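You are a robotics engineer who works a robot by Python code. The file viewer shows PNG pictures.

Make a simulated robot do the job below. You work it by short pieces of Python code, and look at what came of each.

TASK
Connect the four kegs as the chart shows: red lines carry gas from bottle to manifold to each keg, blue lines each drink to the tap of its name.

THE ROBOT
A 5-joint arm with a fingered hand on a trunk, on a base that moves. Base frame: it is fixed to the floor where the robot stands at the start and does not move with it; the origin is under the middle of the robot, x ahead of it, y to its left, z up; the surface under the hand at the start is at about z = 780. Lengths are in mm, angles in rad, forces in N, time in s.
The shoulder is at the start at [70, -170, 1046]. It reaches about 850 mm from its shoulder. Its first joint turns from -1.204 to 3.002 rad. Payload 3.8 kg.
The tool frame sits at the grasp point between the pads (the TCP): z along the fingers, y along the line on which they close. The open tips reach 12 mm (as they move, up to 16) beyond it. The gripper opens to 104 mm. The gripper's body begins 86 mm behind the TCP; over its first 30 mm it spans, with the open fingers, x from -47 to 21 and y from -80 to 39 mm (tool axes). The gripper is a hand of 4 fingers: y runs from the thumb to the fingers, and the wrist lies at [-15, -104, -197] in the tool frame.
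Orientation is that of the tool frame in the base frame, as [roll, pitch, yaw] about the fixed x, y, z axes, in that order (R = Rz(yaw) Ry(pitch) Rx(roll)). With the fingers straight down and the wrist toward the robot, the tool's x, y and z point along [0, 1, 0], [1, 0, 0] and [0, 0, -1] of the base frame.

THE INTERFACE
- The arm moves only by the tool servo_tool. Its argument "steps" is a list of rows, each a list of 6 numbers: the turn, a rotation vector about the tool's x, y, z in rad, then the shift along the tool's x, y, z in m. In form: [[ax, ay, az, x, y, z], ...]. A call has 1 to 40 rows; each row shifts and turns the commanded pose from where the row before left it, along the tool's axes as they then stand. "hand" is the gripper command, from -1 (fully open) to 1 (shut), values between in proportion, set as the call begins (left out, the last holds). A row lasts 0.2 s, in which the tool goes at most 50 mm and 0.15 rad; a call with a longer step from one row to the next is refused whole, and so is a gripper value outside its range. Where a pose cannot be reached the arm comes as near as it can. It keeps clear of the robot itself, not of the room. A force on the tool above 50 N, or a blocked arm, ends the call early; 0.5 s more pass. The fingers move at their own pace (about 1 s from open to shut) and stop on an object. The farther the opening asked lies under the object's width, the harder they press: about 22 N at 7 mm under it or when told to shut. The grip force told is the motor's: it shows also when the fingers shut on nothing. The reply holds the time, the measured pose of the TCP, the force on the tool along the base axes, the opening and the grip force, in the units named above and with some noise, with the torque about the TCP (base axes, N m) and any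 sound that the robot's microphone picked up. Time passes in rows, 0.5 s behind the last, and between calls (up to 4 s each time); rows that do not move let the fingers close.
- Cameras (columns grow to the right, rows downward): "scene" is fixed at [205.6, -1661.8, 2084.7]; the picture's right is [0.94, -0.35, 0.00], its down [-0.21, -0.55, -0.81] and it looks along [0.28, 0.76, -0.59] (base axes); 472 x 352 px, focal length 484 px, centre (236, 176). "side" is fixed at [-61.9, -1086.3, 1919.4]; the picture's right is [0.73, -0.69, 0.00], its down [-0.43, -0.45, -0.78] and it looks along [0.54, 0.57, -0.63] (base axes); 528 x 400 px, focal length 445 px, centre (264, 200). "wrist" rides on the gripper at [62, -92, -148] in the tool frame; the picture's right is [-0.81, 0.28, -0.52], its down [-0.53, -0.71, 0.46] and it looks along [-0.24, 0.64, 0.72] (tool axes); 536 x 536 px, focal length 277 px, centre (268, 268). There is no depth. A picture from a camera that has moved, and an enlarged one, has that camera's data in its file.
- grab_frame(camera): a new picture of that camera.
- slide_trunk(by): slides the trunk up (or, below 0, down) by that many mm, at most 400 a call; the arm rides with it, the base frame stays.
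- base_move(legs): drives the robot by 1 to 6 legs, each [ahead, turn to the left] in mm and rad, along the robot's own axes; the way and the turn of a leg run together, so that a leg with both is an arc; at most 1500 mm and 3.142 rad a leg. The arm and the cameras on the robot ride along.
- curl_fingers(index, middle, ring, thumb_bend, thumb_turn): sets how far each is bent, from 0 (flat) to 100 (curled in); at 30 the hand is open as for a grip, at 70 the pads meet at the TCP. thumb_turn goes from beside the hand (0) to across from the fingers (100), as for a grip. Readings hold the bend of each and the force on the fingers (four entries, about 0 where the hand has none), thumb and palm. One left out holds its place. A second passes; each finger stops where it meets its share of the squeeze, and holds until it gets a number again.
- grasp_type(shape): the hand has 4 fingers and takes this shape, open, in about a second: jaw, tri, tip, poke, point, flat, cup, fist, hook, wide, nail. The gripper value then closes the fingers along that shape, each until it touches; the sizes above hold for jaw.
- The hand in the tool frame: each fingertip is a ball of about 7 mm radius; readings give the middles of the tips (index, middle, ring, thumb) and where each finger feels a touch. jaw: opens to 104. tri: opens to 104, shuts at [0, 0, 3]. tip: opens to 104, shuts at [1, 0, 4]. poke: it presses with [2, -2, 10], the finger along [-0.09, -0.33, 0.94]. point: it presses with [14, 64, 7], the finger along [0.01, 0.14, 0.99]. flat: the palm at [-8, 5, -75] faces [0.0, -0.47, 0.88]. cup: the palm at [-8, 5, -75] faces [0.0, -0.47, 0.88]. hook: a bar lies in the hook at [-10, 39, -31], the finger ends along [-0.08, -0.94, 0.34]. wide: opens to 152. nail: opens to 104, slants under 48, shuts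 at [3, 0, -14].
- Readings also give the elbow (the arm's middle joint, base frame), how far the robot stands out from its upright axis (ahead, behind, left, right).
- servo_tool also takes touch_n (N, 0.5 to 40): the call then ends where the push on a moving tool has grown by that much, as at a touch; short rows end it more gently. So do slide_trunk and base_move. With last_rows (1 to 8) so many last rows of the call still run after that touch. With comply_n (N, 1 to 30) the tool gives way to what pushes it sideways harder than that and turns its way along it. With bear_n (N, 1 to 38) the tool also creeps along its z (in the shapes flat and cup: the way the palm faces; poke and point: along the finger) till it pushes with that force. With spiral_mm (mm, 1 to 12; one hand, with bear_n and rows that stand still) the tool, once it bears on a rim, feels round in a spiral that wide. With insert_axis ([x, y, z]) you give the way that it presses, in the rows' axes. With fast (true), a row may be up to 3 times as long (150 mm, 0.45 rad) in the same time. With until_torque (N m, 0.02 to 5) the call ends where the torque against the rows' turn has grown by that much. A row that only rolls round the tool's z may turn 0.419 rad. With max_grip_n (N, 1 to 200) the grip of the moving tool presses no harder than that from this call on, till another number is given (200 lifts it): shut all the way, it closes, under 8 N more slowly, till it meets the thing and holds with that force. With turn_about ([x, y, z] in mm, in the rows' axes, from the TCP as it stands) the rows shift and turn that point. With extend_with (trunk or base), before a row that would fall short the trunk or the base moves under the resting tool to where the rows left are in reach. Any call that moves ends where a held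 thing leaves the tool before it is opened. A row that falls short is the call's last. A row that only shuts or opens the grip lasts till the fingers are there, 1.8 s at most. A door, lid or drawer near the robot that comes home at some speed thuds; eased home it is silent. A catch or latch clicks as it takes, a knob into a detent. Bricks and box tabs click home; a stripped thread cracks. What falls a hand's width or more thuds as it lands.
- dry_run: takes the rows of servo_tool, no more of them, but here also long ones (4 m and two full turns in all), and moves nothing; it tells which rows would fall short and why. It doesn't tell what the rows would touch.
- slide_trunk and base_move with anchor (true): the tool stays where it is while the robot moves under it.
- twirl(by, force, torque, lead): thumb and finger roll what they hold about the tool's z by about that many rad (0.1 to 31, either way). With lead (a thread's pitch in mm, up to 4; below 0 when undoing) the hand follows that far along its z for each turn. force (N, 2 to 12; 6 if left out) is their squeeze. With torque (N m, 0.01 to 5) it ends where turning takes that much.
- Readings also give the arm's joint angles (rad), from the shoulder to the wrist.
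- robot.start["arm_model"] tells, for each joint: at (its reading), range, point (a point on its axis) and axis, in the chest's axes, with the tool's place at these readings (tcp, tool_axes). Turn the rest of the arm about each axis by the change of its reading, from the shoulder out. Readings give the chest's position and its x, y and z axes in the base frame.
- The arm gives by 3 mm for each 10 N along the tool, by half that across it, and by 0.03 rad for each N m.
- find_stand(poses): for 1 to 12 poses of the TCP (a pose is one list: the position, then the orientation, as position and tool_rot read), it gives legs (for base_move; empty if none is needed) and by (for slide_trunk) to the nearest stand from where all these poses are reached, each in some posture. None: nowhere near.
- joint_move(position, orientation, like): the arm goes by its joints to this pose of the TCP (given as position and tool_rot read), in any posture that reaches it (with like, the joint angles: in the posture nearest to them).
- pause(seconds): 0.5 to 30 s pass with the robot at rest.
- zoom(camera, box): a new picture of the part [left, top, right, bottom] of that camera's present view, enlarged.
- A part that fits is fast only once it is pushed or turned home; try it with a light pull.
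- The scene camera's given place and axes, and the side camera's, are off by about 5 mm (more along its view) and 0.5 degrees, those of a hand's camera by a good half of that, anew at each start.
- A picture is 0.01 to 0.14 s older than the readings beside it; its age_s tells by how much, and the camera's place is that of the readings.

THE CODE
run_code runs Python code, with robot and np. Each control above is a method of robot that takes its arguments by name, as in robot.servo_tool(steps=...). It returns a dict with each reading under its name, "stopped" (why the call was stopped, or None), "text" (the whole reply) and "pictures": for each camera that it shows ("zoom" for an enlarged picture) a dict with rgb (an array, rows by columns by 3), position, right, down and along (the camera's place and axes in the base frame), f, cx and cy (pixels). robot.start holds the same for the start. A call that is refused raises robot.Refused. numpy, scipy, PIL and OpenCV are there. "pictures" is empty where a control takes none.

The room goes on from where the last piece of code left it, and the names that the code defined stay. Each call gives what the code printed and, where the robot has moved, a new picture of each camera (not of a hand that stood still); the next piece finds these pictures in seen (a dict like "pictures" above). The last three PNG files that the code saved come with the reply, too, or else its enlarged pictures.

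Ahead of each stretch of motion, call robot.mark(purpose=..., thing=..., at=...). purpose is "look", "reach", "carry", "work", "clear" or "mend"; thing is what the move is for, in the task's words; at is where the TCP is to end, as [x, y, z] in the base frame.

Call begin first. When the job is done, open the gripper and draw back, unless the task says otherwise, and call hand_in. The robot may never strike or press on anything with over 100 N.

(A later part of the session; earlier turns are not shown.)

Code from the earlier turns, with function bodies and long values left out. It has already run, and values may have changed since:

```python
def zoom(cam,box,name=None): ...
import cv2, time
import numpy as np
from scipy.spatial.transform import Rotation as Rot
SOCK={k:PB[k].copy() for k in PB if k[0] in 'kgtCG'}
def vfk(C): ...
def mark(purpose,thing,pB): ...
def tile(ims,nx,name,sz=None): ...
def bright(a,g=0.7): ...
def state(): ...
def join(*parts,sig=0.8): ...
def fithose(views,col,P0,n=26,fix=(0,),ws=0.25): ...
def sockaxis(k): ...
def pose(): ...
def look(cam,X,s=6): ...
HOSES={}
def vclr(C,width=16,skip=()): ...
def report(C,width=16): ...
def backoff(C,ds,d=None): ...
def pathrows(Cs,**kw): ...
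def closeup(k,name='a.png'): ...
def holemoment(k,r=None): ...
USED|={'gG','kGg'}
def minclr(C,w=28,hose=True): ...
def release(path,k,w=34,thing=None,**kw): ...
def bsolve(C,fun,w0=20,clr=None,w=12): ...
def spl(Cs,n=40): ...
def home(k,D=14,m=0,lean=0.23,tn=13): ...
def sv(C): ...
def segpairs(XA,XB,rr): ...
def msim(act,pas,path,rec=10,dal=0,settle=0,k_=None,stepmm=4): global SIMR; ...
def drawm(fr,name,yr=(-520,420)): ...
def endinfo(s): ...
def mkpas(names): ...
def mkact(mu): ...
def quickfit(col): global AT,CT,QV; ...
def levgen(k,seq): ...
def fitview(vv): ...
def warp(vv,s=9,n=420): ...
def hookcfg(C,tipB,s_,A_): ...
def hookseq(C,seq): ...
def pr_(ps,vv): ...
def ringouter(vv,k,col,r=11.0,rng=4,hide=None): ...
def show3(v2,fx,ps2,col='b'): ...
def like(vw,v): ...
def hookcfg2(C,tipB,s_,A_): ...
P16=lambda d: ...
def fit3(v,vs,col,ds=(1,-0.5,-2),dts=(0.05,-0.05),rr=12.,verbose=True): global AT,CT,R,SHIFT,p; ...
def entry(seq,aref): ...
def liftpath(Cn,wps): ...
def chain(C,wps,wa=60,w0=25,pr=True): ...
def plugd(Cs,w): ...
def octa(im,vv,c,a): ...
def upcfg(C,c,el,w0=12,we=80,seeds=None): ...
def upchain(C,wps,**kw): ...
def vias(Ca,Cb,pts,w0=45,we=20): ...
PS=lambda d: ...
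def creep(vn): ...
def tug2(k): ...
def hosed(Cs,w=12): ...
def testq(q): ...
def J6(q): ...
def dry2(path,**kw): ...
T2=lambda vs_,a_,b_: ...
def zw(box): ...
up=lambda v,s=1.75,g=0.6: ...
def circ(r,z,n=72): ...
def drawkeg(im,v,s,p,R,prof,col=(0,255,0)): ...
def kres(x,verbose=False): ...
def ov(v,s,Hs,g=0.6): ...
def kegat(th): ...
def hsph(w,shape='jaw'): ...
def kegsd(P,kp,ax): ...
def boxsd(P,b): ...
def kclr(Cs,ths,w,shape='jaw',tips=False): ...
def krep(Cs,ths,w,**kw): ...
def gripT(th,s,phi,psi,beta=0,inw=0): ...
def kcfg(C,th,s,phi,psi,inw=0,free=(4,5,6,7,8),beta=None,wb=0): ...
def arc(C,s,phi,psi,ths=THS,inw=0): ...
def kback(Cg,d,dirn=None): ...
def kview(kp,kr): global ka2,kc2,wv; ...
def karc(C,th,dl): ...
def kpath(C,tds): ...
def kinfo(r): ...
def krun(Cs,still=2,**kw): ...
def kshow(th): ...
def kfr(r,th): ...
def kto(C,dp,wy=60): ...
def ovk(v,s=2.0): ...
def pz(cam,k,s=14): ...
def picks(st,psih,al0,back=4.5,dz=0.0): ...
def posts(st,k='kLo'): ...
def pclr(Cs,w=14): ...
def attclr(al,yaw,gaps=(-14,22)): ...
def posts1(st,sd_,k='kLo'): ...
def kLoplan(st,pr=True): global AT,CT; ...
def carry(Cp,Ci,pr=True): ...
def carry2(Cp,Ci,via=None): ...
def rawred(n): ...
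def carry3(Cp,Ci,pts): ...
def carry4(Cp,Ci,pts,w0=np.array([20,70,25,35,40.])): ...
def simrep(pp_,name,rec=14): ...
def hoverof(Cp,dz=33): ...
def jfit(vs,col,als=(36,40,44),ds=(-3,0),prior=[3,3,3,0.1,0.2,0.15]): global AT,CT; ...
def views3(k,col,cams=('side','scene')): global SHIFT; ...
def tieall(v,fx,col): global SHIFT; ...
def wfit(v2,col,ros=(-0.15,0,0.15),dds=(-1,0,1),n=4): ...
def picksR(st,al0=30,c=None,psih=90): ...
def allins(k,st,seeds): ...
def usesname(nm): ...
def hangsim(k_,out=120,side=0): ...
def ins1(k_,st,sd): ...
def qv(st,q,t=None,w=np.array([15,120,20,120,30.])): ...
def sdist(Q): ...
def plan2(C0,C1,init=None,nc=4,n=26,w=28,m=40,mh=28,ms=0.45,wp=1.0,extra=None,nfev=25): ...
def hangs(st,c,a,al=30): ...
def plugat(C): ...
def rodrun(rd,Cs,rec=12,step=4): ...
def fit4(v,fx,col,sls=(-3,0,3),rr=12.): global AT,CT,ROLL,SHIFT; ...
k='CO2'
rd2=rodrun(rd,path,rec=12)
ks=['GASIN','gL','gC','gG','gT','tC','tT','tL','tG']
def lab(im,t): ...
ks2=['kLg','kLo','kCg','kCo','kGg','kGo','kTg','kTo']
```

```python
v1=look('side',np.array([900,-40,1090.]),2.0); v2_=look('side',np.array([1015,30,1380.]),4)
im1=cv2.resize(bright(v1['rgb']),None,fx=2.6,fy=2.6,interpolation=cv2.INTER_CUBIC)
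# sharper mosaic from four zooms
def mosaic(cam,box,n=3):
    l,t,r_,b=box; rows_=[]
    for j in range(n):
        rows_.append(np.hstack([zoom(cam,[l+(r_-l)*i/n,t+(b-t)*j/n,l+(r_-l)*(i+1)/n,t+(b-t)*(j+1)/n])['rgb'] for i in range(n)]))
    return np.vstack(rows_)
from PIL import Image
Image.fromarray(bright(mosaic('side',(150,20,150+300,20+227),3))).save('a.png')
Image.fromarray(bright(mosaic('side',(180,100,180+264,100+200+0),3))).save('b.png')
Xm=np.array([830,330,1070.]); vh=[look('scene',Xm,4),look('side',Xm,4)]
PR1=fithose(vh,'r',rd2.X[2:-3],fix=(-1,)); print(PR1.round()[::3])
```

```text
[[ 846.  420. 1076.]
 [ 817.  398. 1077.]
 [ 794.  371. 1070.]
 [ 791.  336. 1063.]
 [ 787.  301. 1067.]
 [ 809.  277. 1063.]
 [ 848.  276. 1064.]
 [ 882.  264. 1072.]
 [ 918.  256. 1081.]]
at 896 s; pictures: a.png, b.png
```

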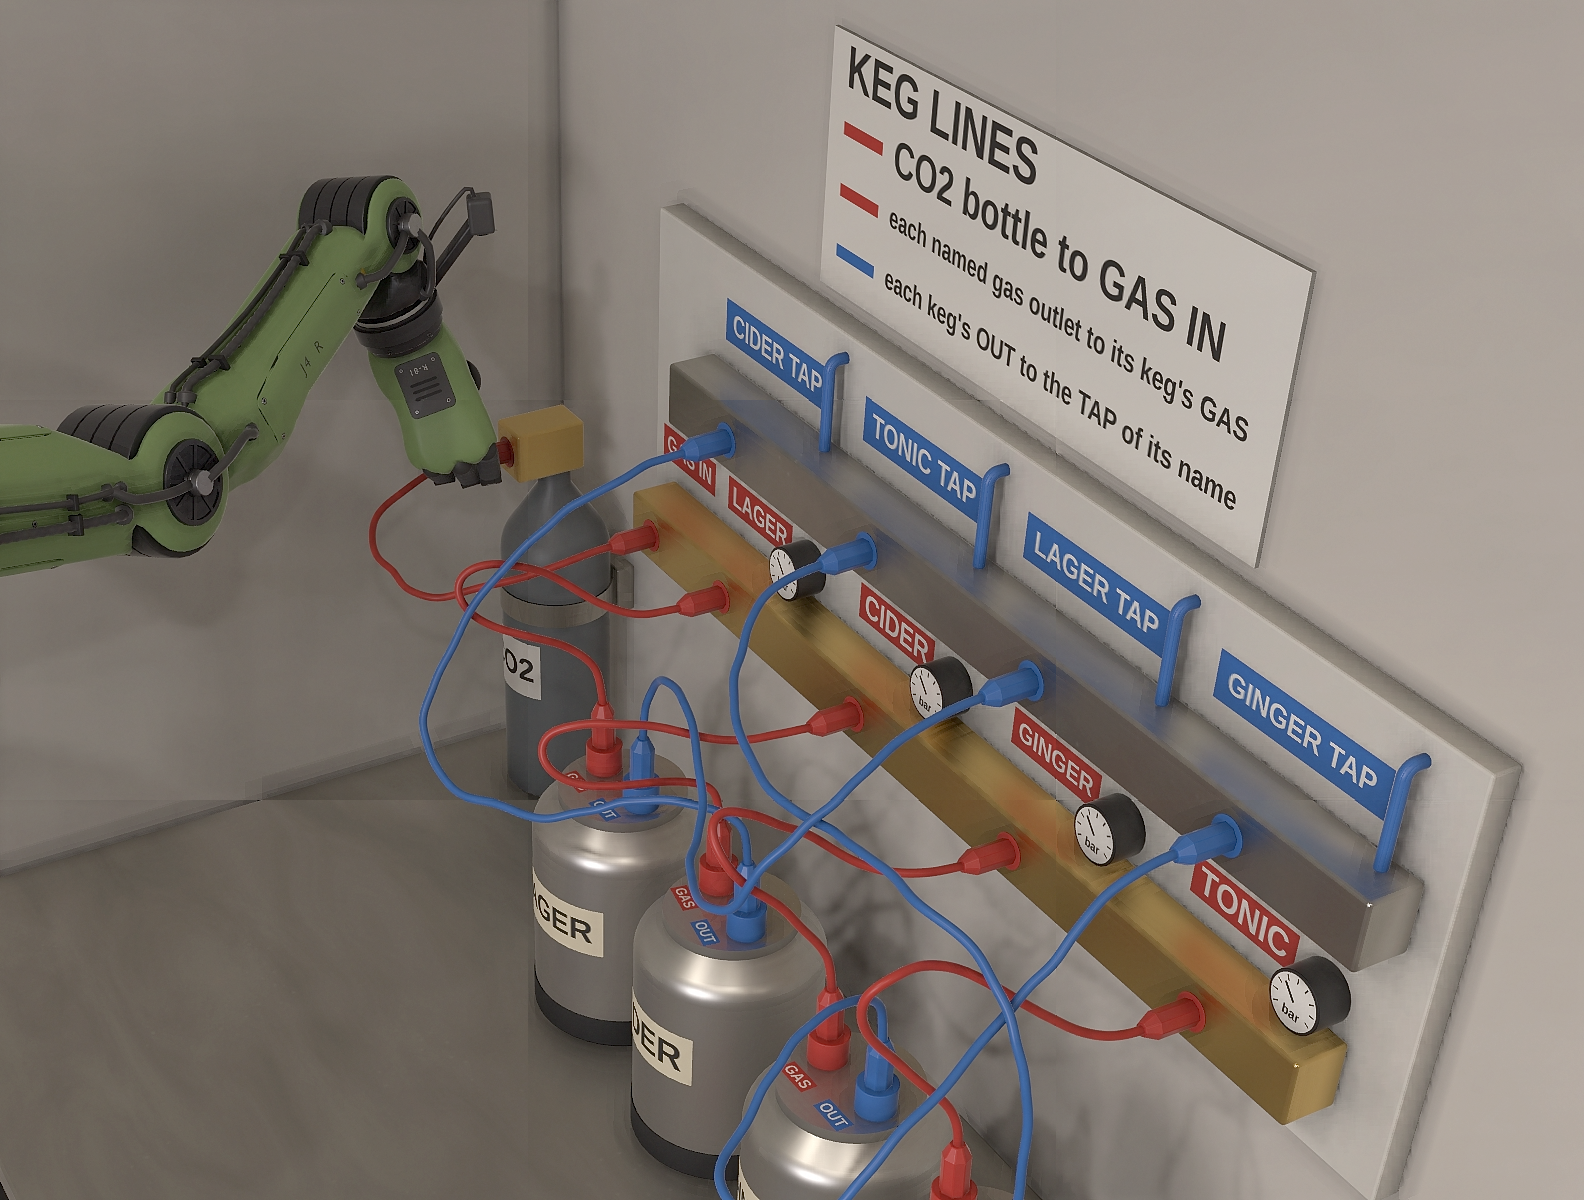

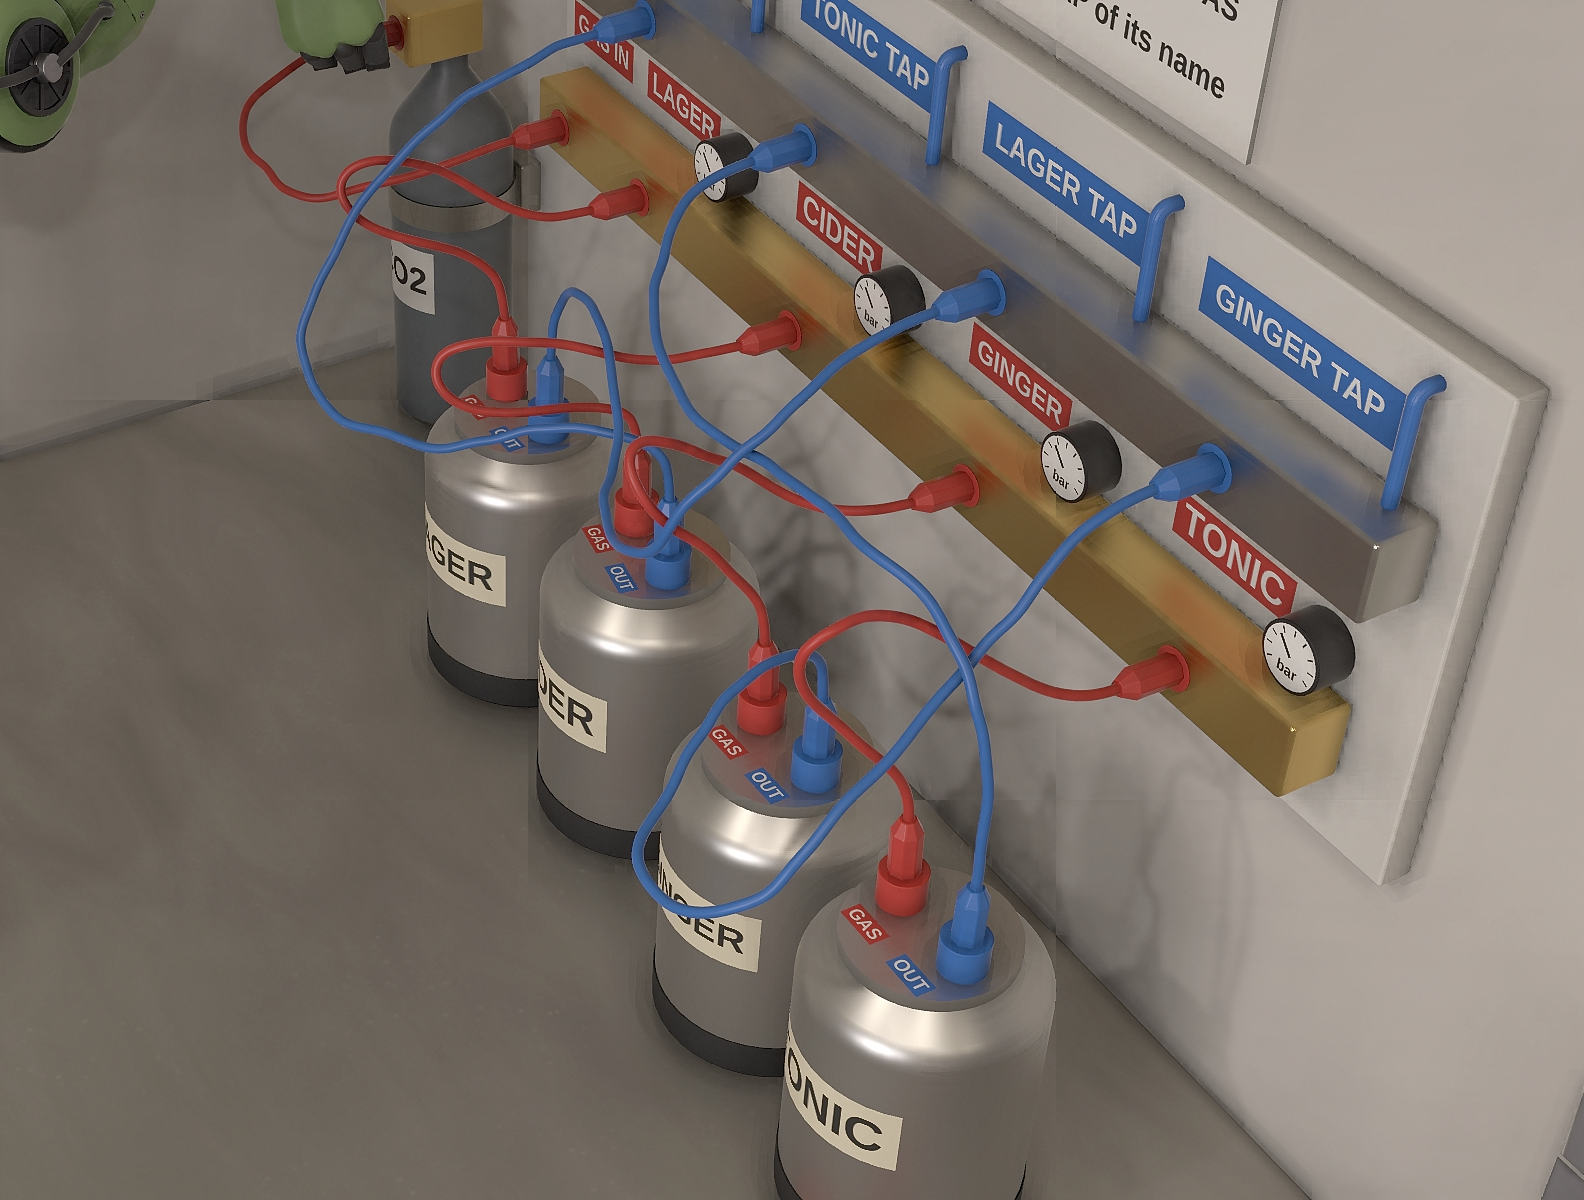

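```python
HOSES['R1']=np.vstack([SOCK['CO2']-[40,0,0],SOCK['CO2']-[60,0,2],PR1[1:]])
Cn=state(); bo=backoff(Cn,[10,25,45])
print(report(np.vstack([Cn,bo]),34),hosed(bo,34))
for tgt in ([760,350,1210],[720,340,1210],[740,360,1240],[700,330,1190]):
    R0_=vfk(bo[-1])[1][0]
    C=bsolve(bo[-1],lambda p,R:np.r_[0.5*(p-np.array(tgt)),10*Rot.from_matrix(R@R0_.T).as_rotvec(),300*0],w0=40)
    C=C[0] if isinstance(C,tuple) else C
    p_,R_=[x[0] for x in vfk(C)[:2]]; print(tgt,p_.round(),R_[:,2].round(2),C[4:].round(2),report(C,60))
```

```text
fing 12@0 hand 62@0 arm 47@0 body 209@0 self 204@3 cam 90@2 hose 7@0 jlim 0.13  R1 16(s6) plug 188
[760, 350, 1210] [ 796.  376. 1204.] [ 0.6   0.68 -0.41] [ 0.56  0.61  1.96 -1.89  2.5 ] fing 85@0 hand 130@0 arm 127@0 body 209@0 self 196@0 cam 90@0 hose 105@0 jlim 0.12
[720, 340, 1210] [ 757.  370. 1204.] [ 0.57  0.73 -0.37] [ 0.45  0.62  2.15 -1.89  2.51] fing 92@0 hand 146@0 arm 148@0 body 209@0 self 194@0 cam 90@0 hose 108@0 jlim 0.12
[740, 360, 1240] [ 775.  387. 1236.] [ 0.59  0.74 -0.32] [ 0.57  0.6   2.06 -1.89  2.5 ] fing 76@0 hand 131@0 arm 134@0 body 209@0 self 195@0 cam 90@0 hose 132@0 jlim 0.12
[700, 330, 1190] [ 737.  362. 1182.] [ 0.55  0.74 -0.4 ] [ 0.36  0.63  2.21 -1.89  2.51] fing 100@0 hand 155@0 arm 159@0 body 209@0 self 193@0 cam 90@0 hose 93@0 jlim 0.12
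at 896 s; pictures: none, as the robot has not moved
```

```python
Cf=np.r_[Cn[:4],0.45,0.62,2.1,-1.85,2.51]
Cm=np.r_[Cn[:4],0.85,0.58,1.38,-1.87,2.5]
path=join(Cn,bo,spl([bo[-1],Cm,Cf],20)[1:],sig=0.4)
print(report(path,40),hosed(path,40),minclr(path,40).round()[::2])
for C in path[::5]:
    p_,R_=[x[0] for x in vfk(C)[:2]]; c_=vclr(C,40); print(p_.round(),C[4:].round(2),'hose %.0f arm %.0f cam %.0f'%(c_['hose'].min(),c_['arm'].min(),c_['cam'].min()))
print(len(pathrows(path)[0]),sdist(path[:,4:]).min())
```

```text
fing 12@0 hand 62@0 arm 47@0 body 209@0 self 194@32 cam 90@4 hose 7@0 jlim 0.13  R1 7(s19) plug 188 [12. 17. 26. 36. 38. 41. 47. 54. 62. 70. 78. 87. 95. 94. 94. 94. 95.]
[ 902.  410. 1092.] [ 1.08  0.49  0.78 -1.67  2.52] hose 7 arm 47 cam 90
[ 887.  392. 1118.] [ 1.01  0.51  0.98 -1.83  2.52] hose 26 arm 57 cam 90
[ 887.  378. 1145.] [ 0.93  0.55  1.19 -1.88  2.51] hose 50 arm 74 cam 90
[ 882.  371. 1169.] [ 0.84  0.58  1.4  -1.87  2.5 ] hose 71 arm 90 cam 90
[ 862.  370. 1185.] [ 0.74  0.6   1.6  -1.86  2.5 ] hose 87 arm 103 cam 90
[ 829.  372. 1193.] [ 0.62  0.61  1.81 -1.86  2.5 ] hose 96 arm 117 cam 90
[ 786.  374. 1195.] [ 0.5   0.62  2.02 -1.85  2.51] hose 100 arm 135 cam 90
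11 1.2377544631755972
at 896 s; pictures: scene, wrist, side
```

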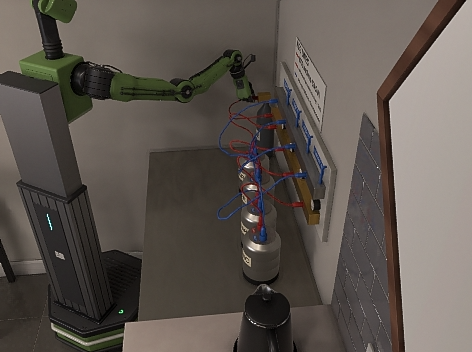

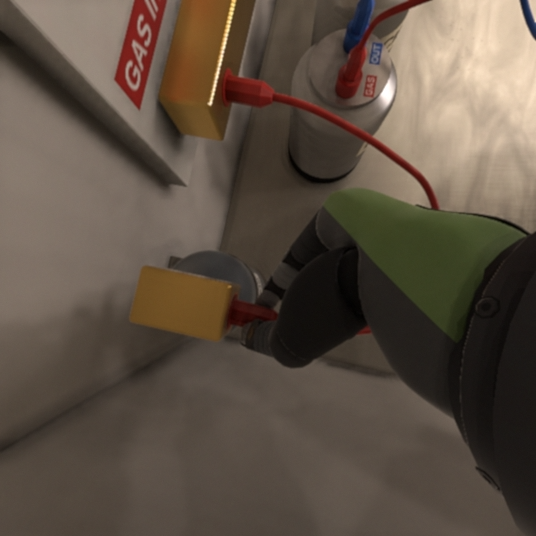

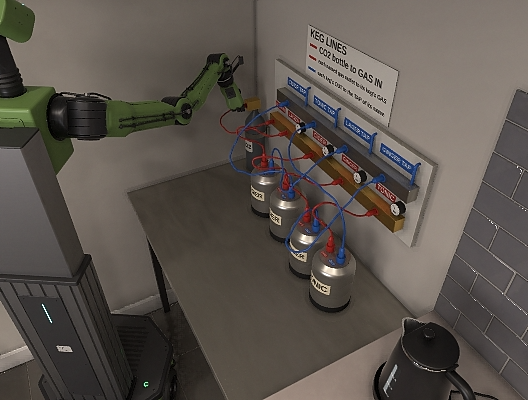

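```python
print(report(path,60))
assert minclr(path,60).min()>8
r=release(path,k,60,v=30,dq=0.13)
tile([lab(pz('scene','CO2',16),'CO2'),lab(pz('side','CO2',14),'CO2'),lab(pz('scene','GASIN',16),'GASIN'),lab(pz('side','GASIN',14),'GASIN')],4,'a.png')
```

```text
fing 13@0 hand 62@0 arm 47@0 body 209@0 self 194@32 cam 90@4 hose 7@0 jlim 0.13
t 900.6 stop None | p [ 766.8  374.5 1197.5] F [-0.7  0.6  0. ] T [0.0, -0.01, 0.02] w 62.0 gf 0.1 | base [116.8 117.3] 57.52 h 1347.0 q [ 0.45   0.621  2.103 -1.85   2.513] | model err [1.2 0.2 1.1] [ 0.    -0.001 -0.003]
    {"joints allow a turn about the tool's z of": [0.0, 0.0], 'stops so far': 1}
   rows 13 dq [-0.793  0.     0.001  0.003  0.     0.003]
at 901 s; pictures: scene, wrist, side, a.png
```

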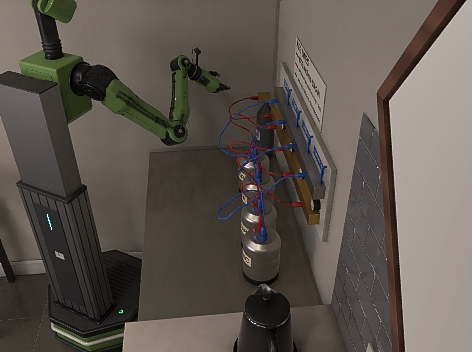

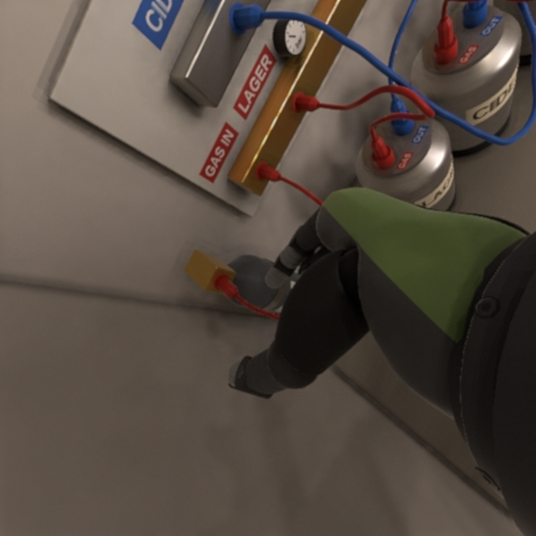

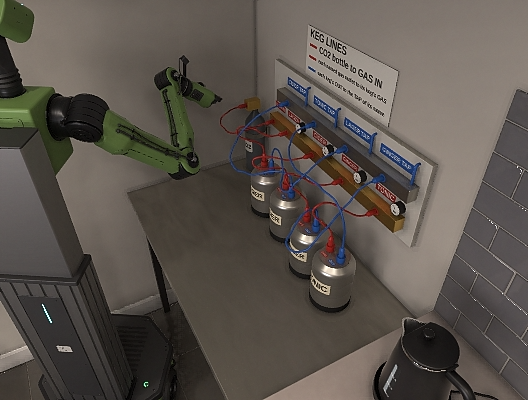

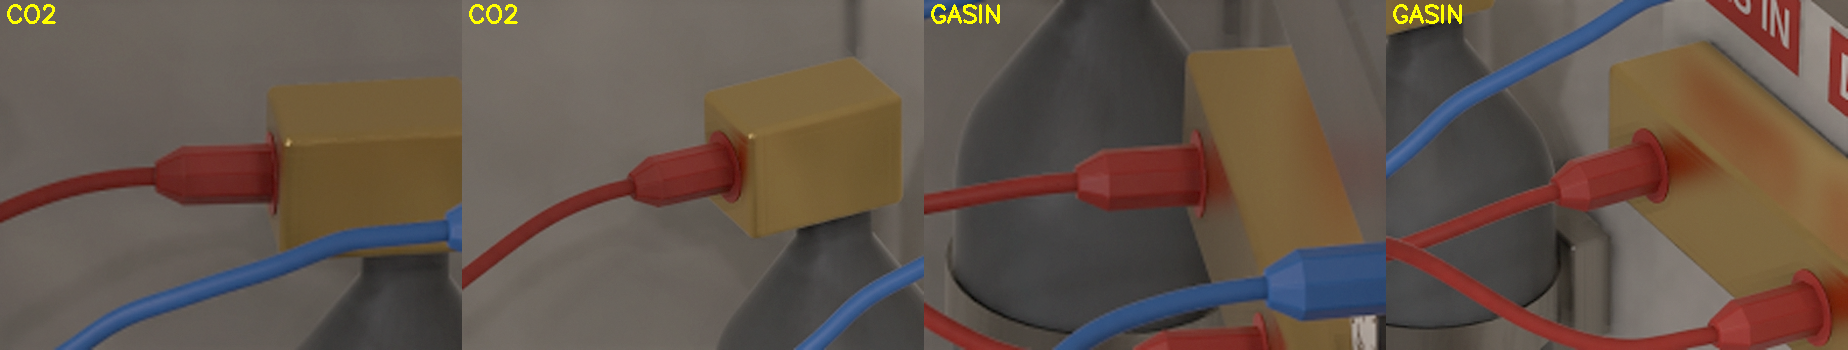

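```python
s0_=robot.start['pictures']
ims=[]
for cm in ('side','scene'):
    now=robot.grab_frame(camera=cm)['pictures'][cm]['rgb']
    ims+= [cv2.resize(s0_[cm]['rgb'],(792,600),interpolation=cv2.INTER_CUBIC),cv2.resize(now,(792,600),interpolation=cv2.INTER_CUBIC)]
tile(ims,2,'a.png')
tile([lab(pz('wrist',k_,7),k_) for k_ in ('kLg','kLo','kCg','kCo','gL','GASIN','tC','CO2')],4,'b.png')
print(report(state(),60))
```

```text
fing 88@0 hand 142@0 arm 144@0 body 209@0 self 194@0 cam 90@0 hose 100@0 jlim 0.16
at 901 s; pictures: a.png, b.png
```

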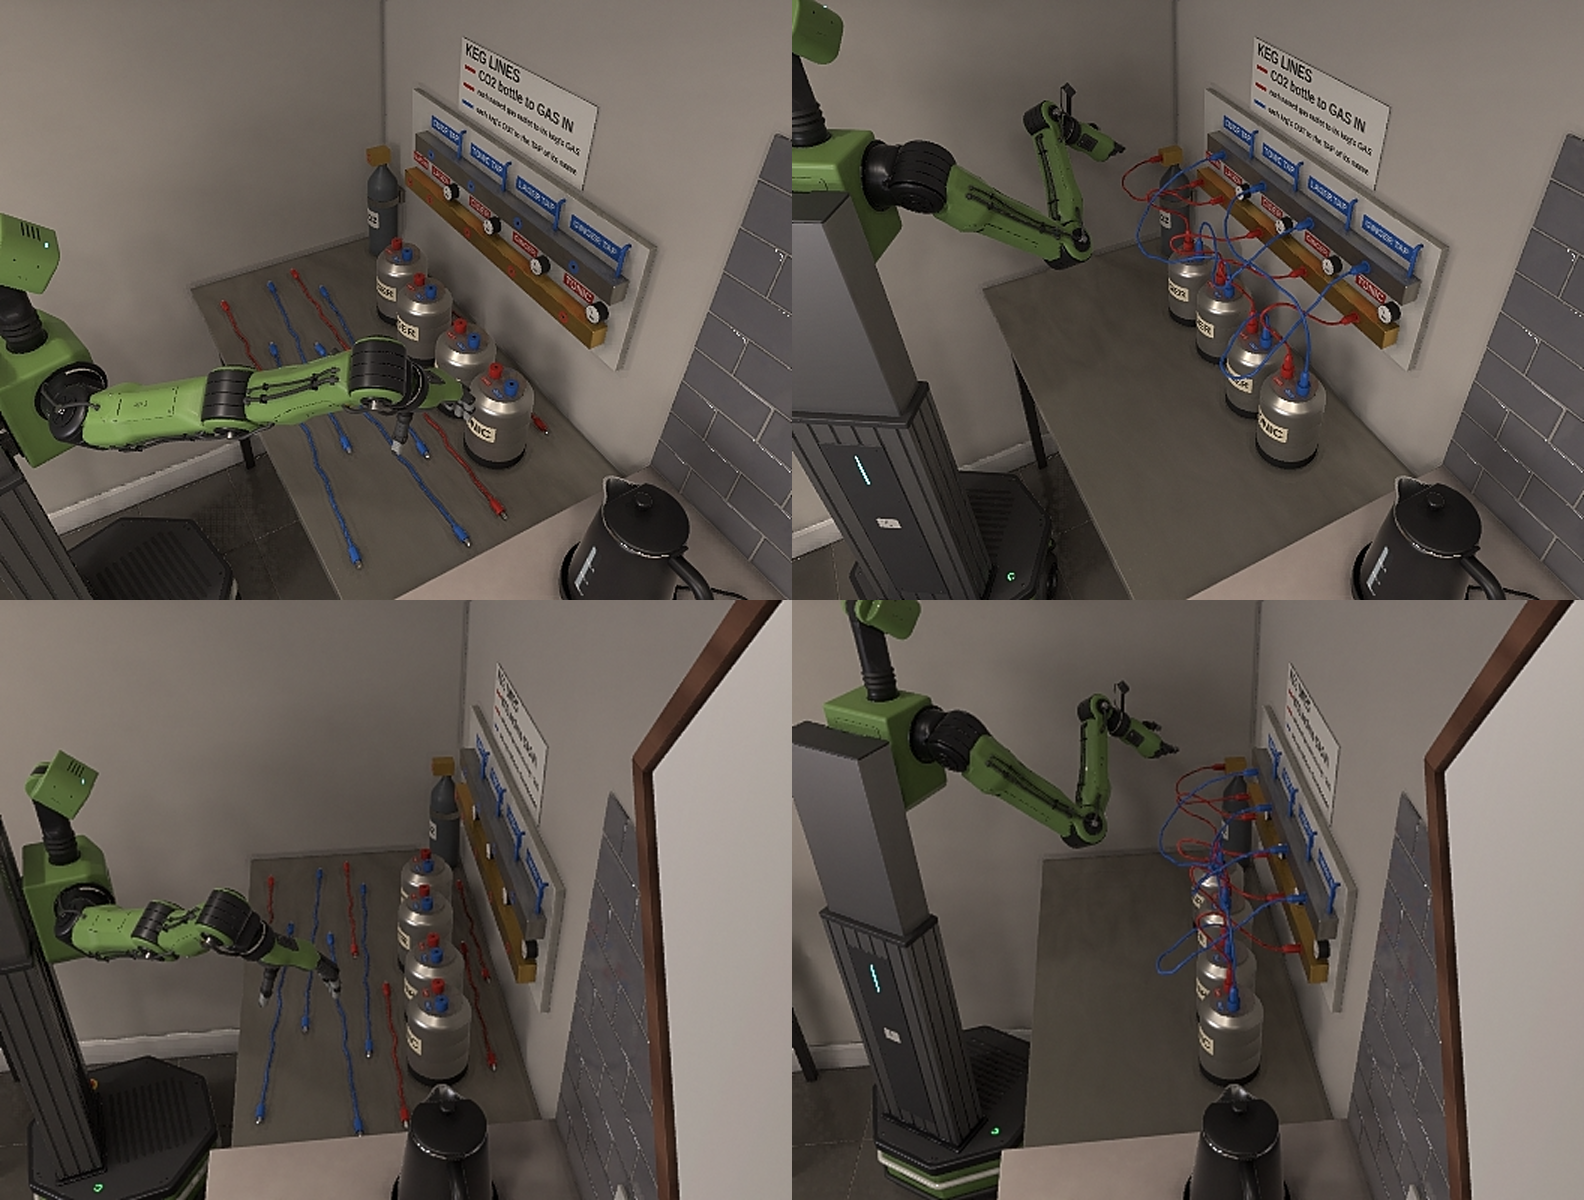

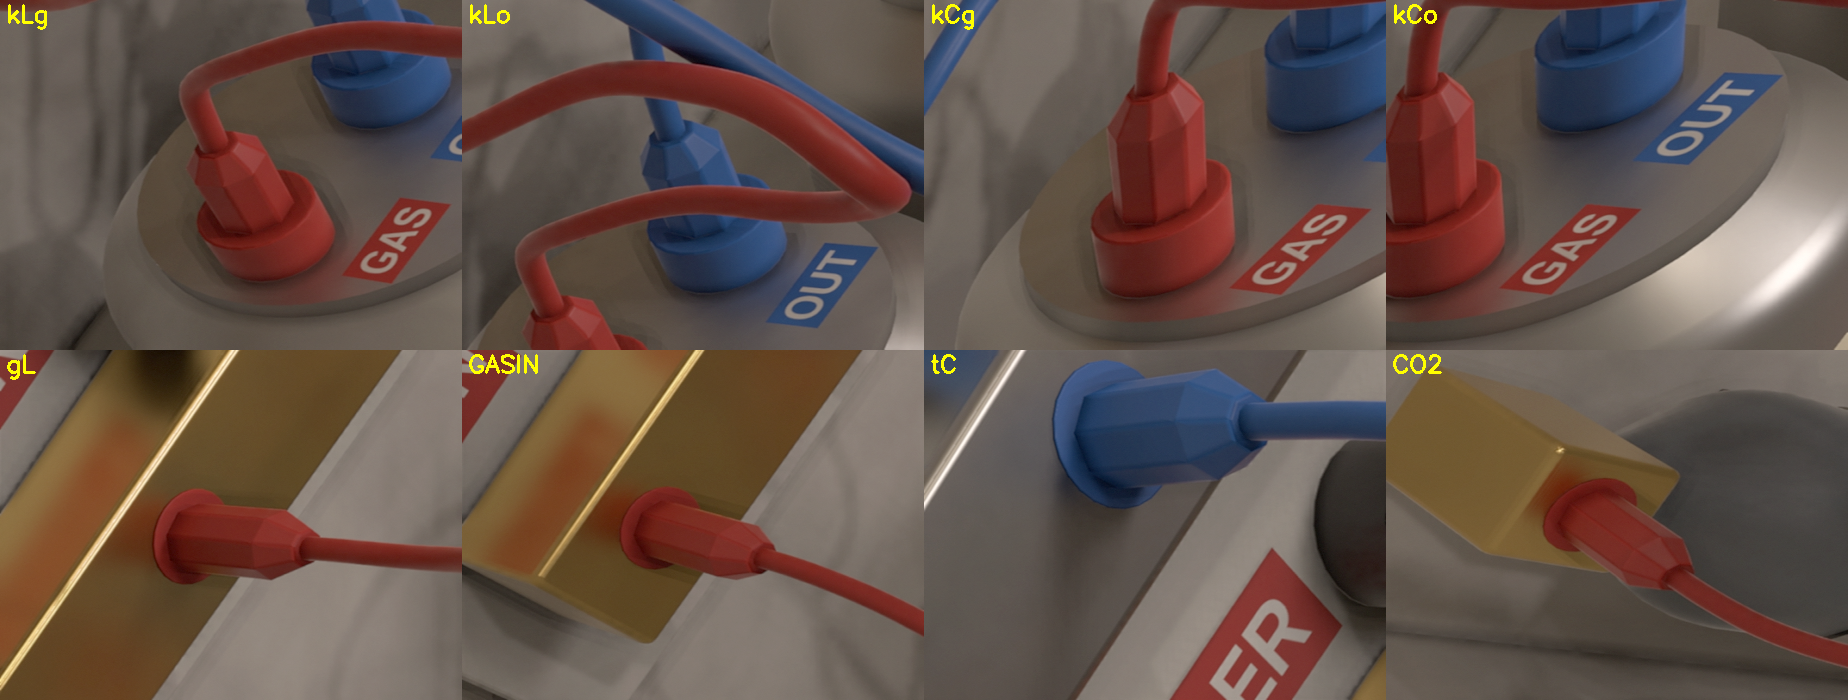

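Request:
hand_in()

```text
Handed in.
```

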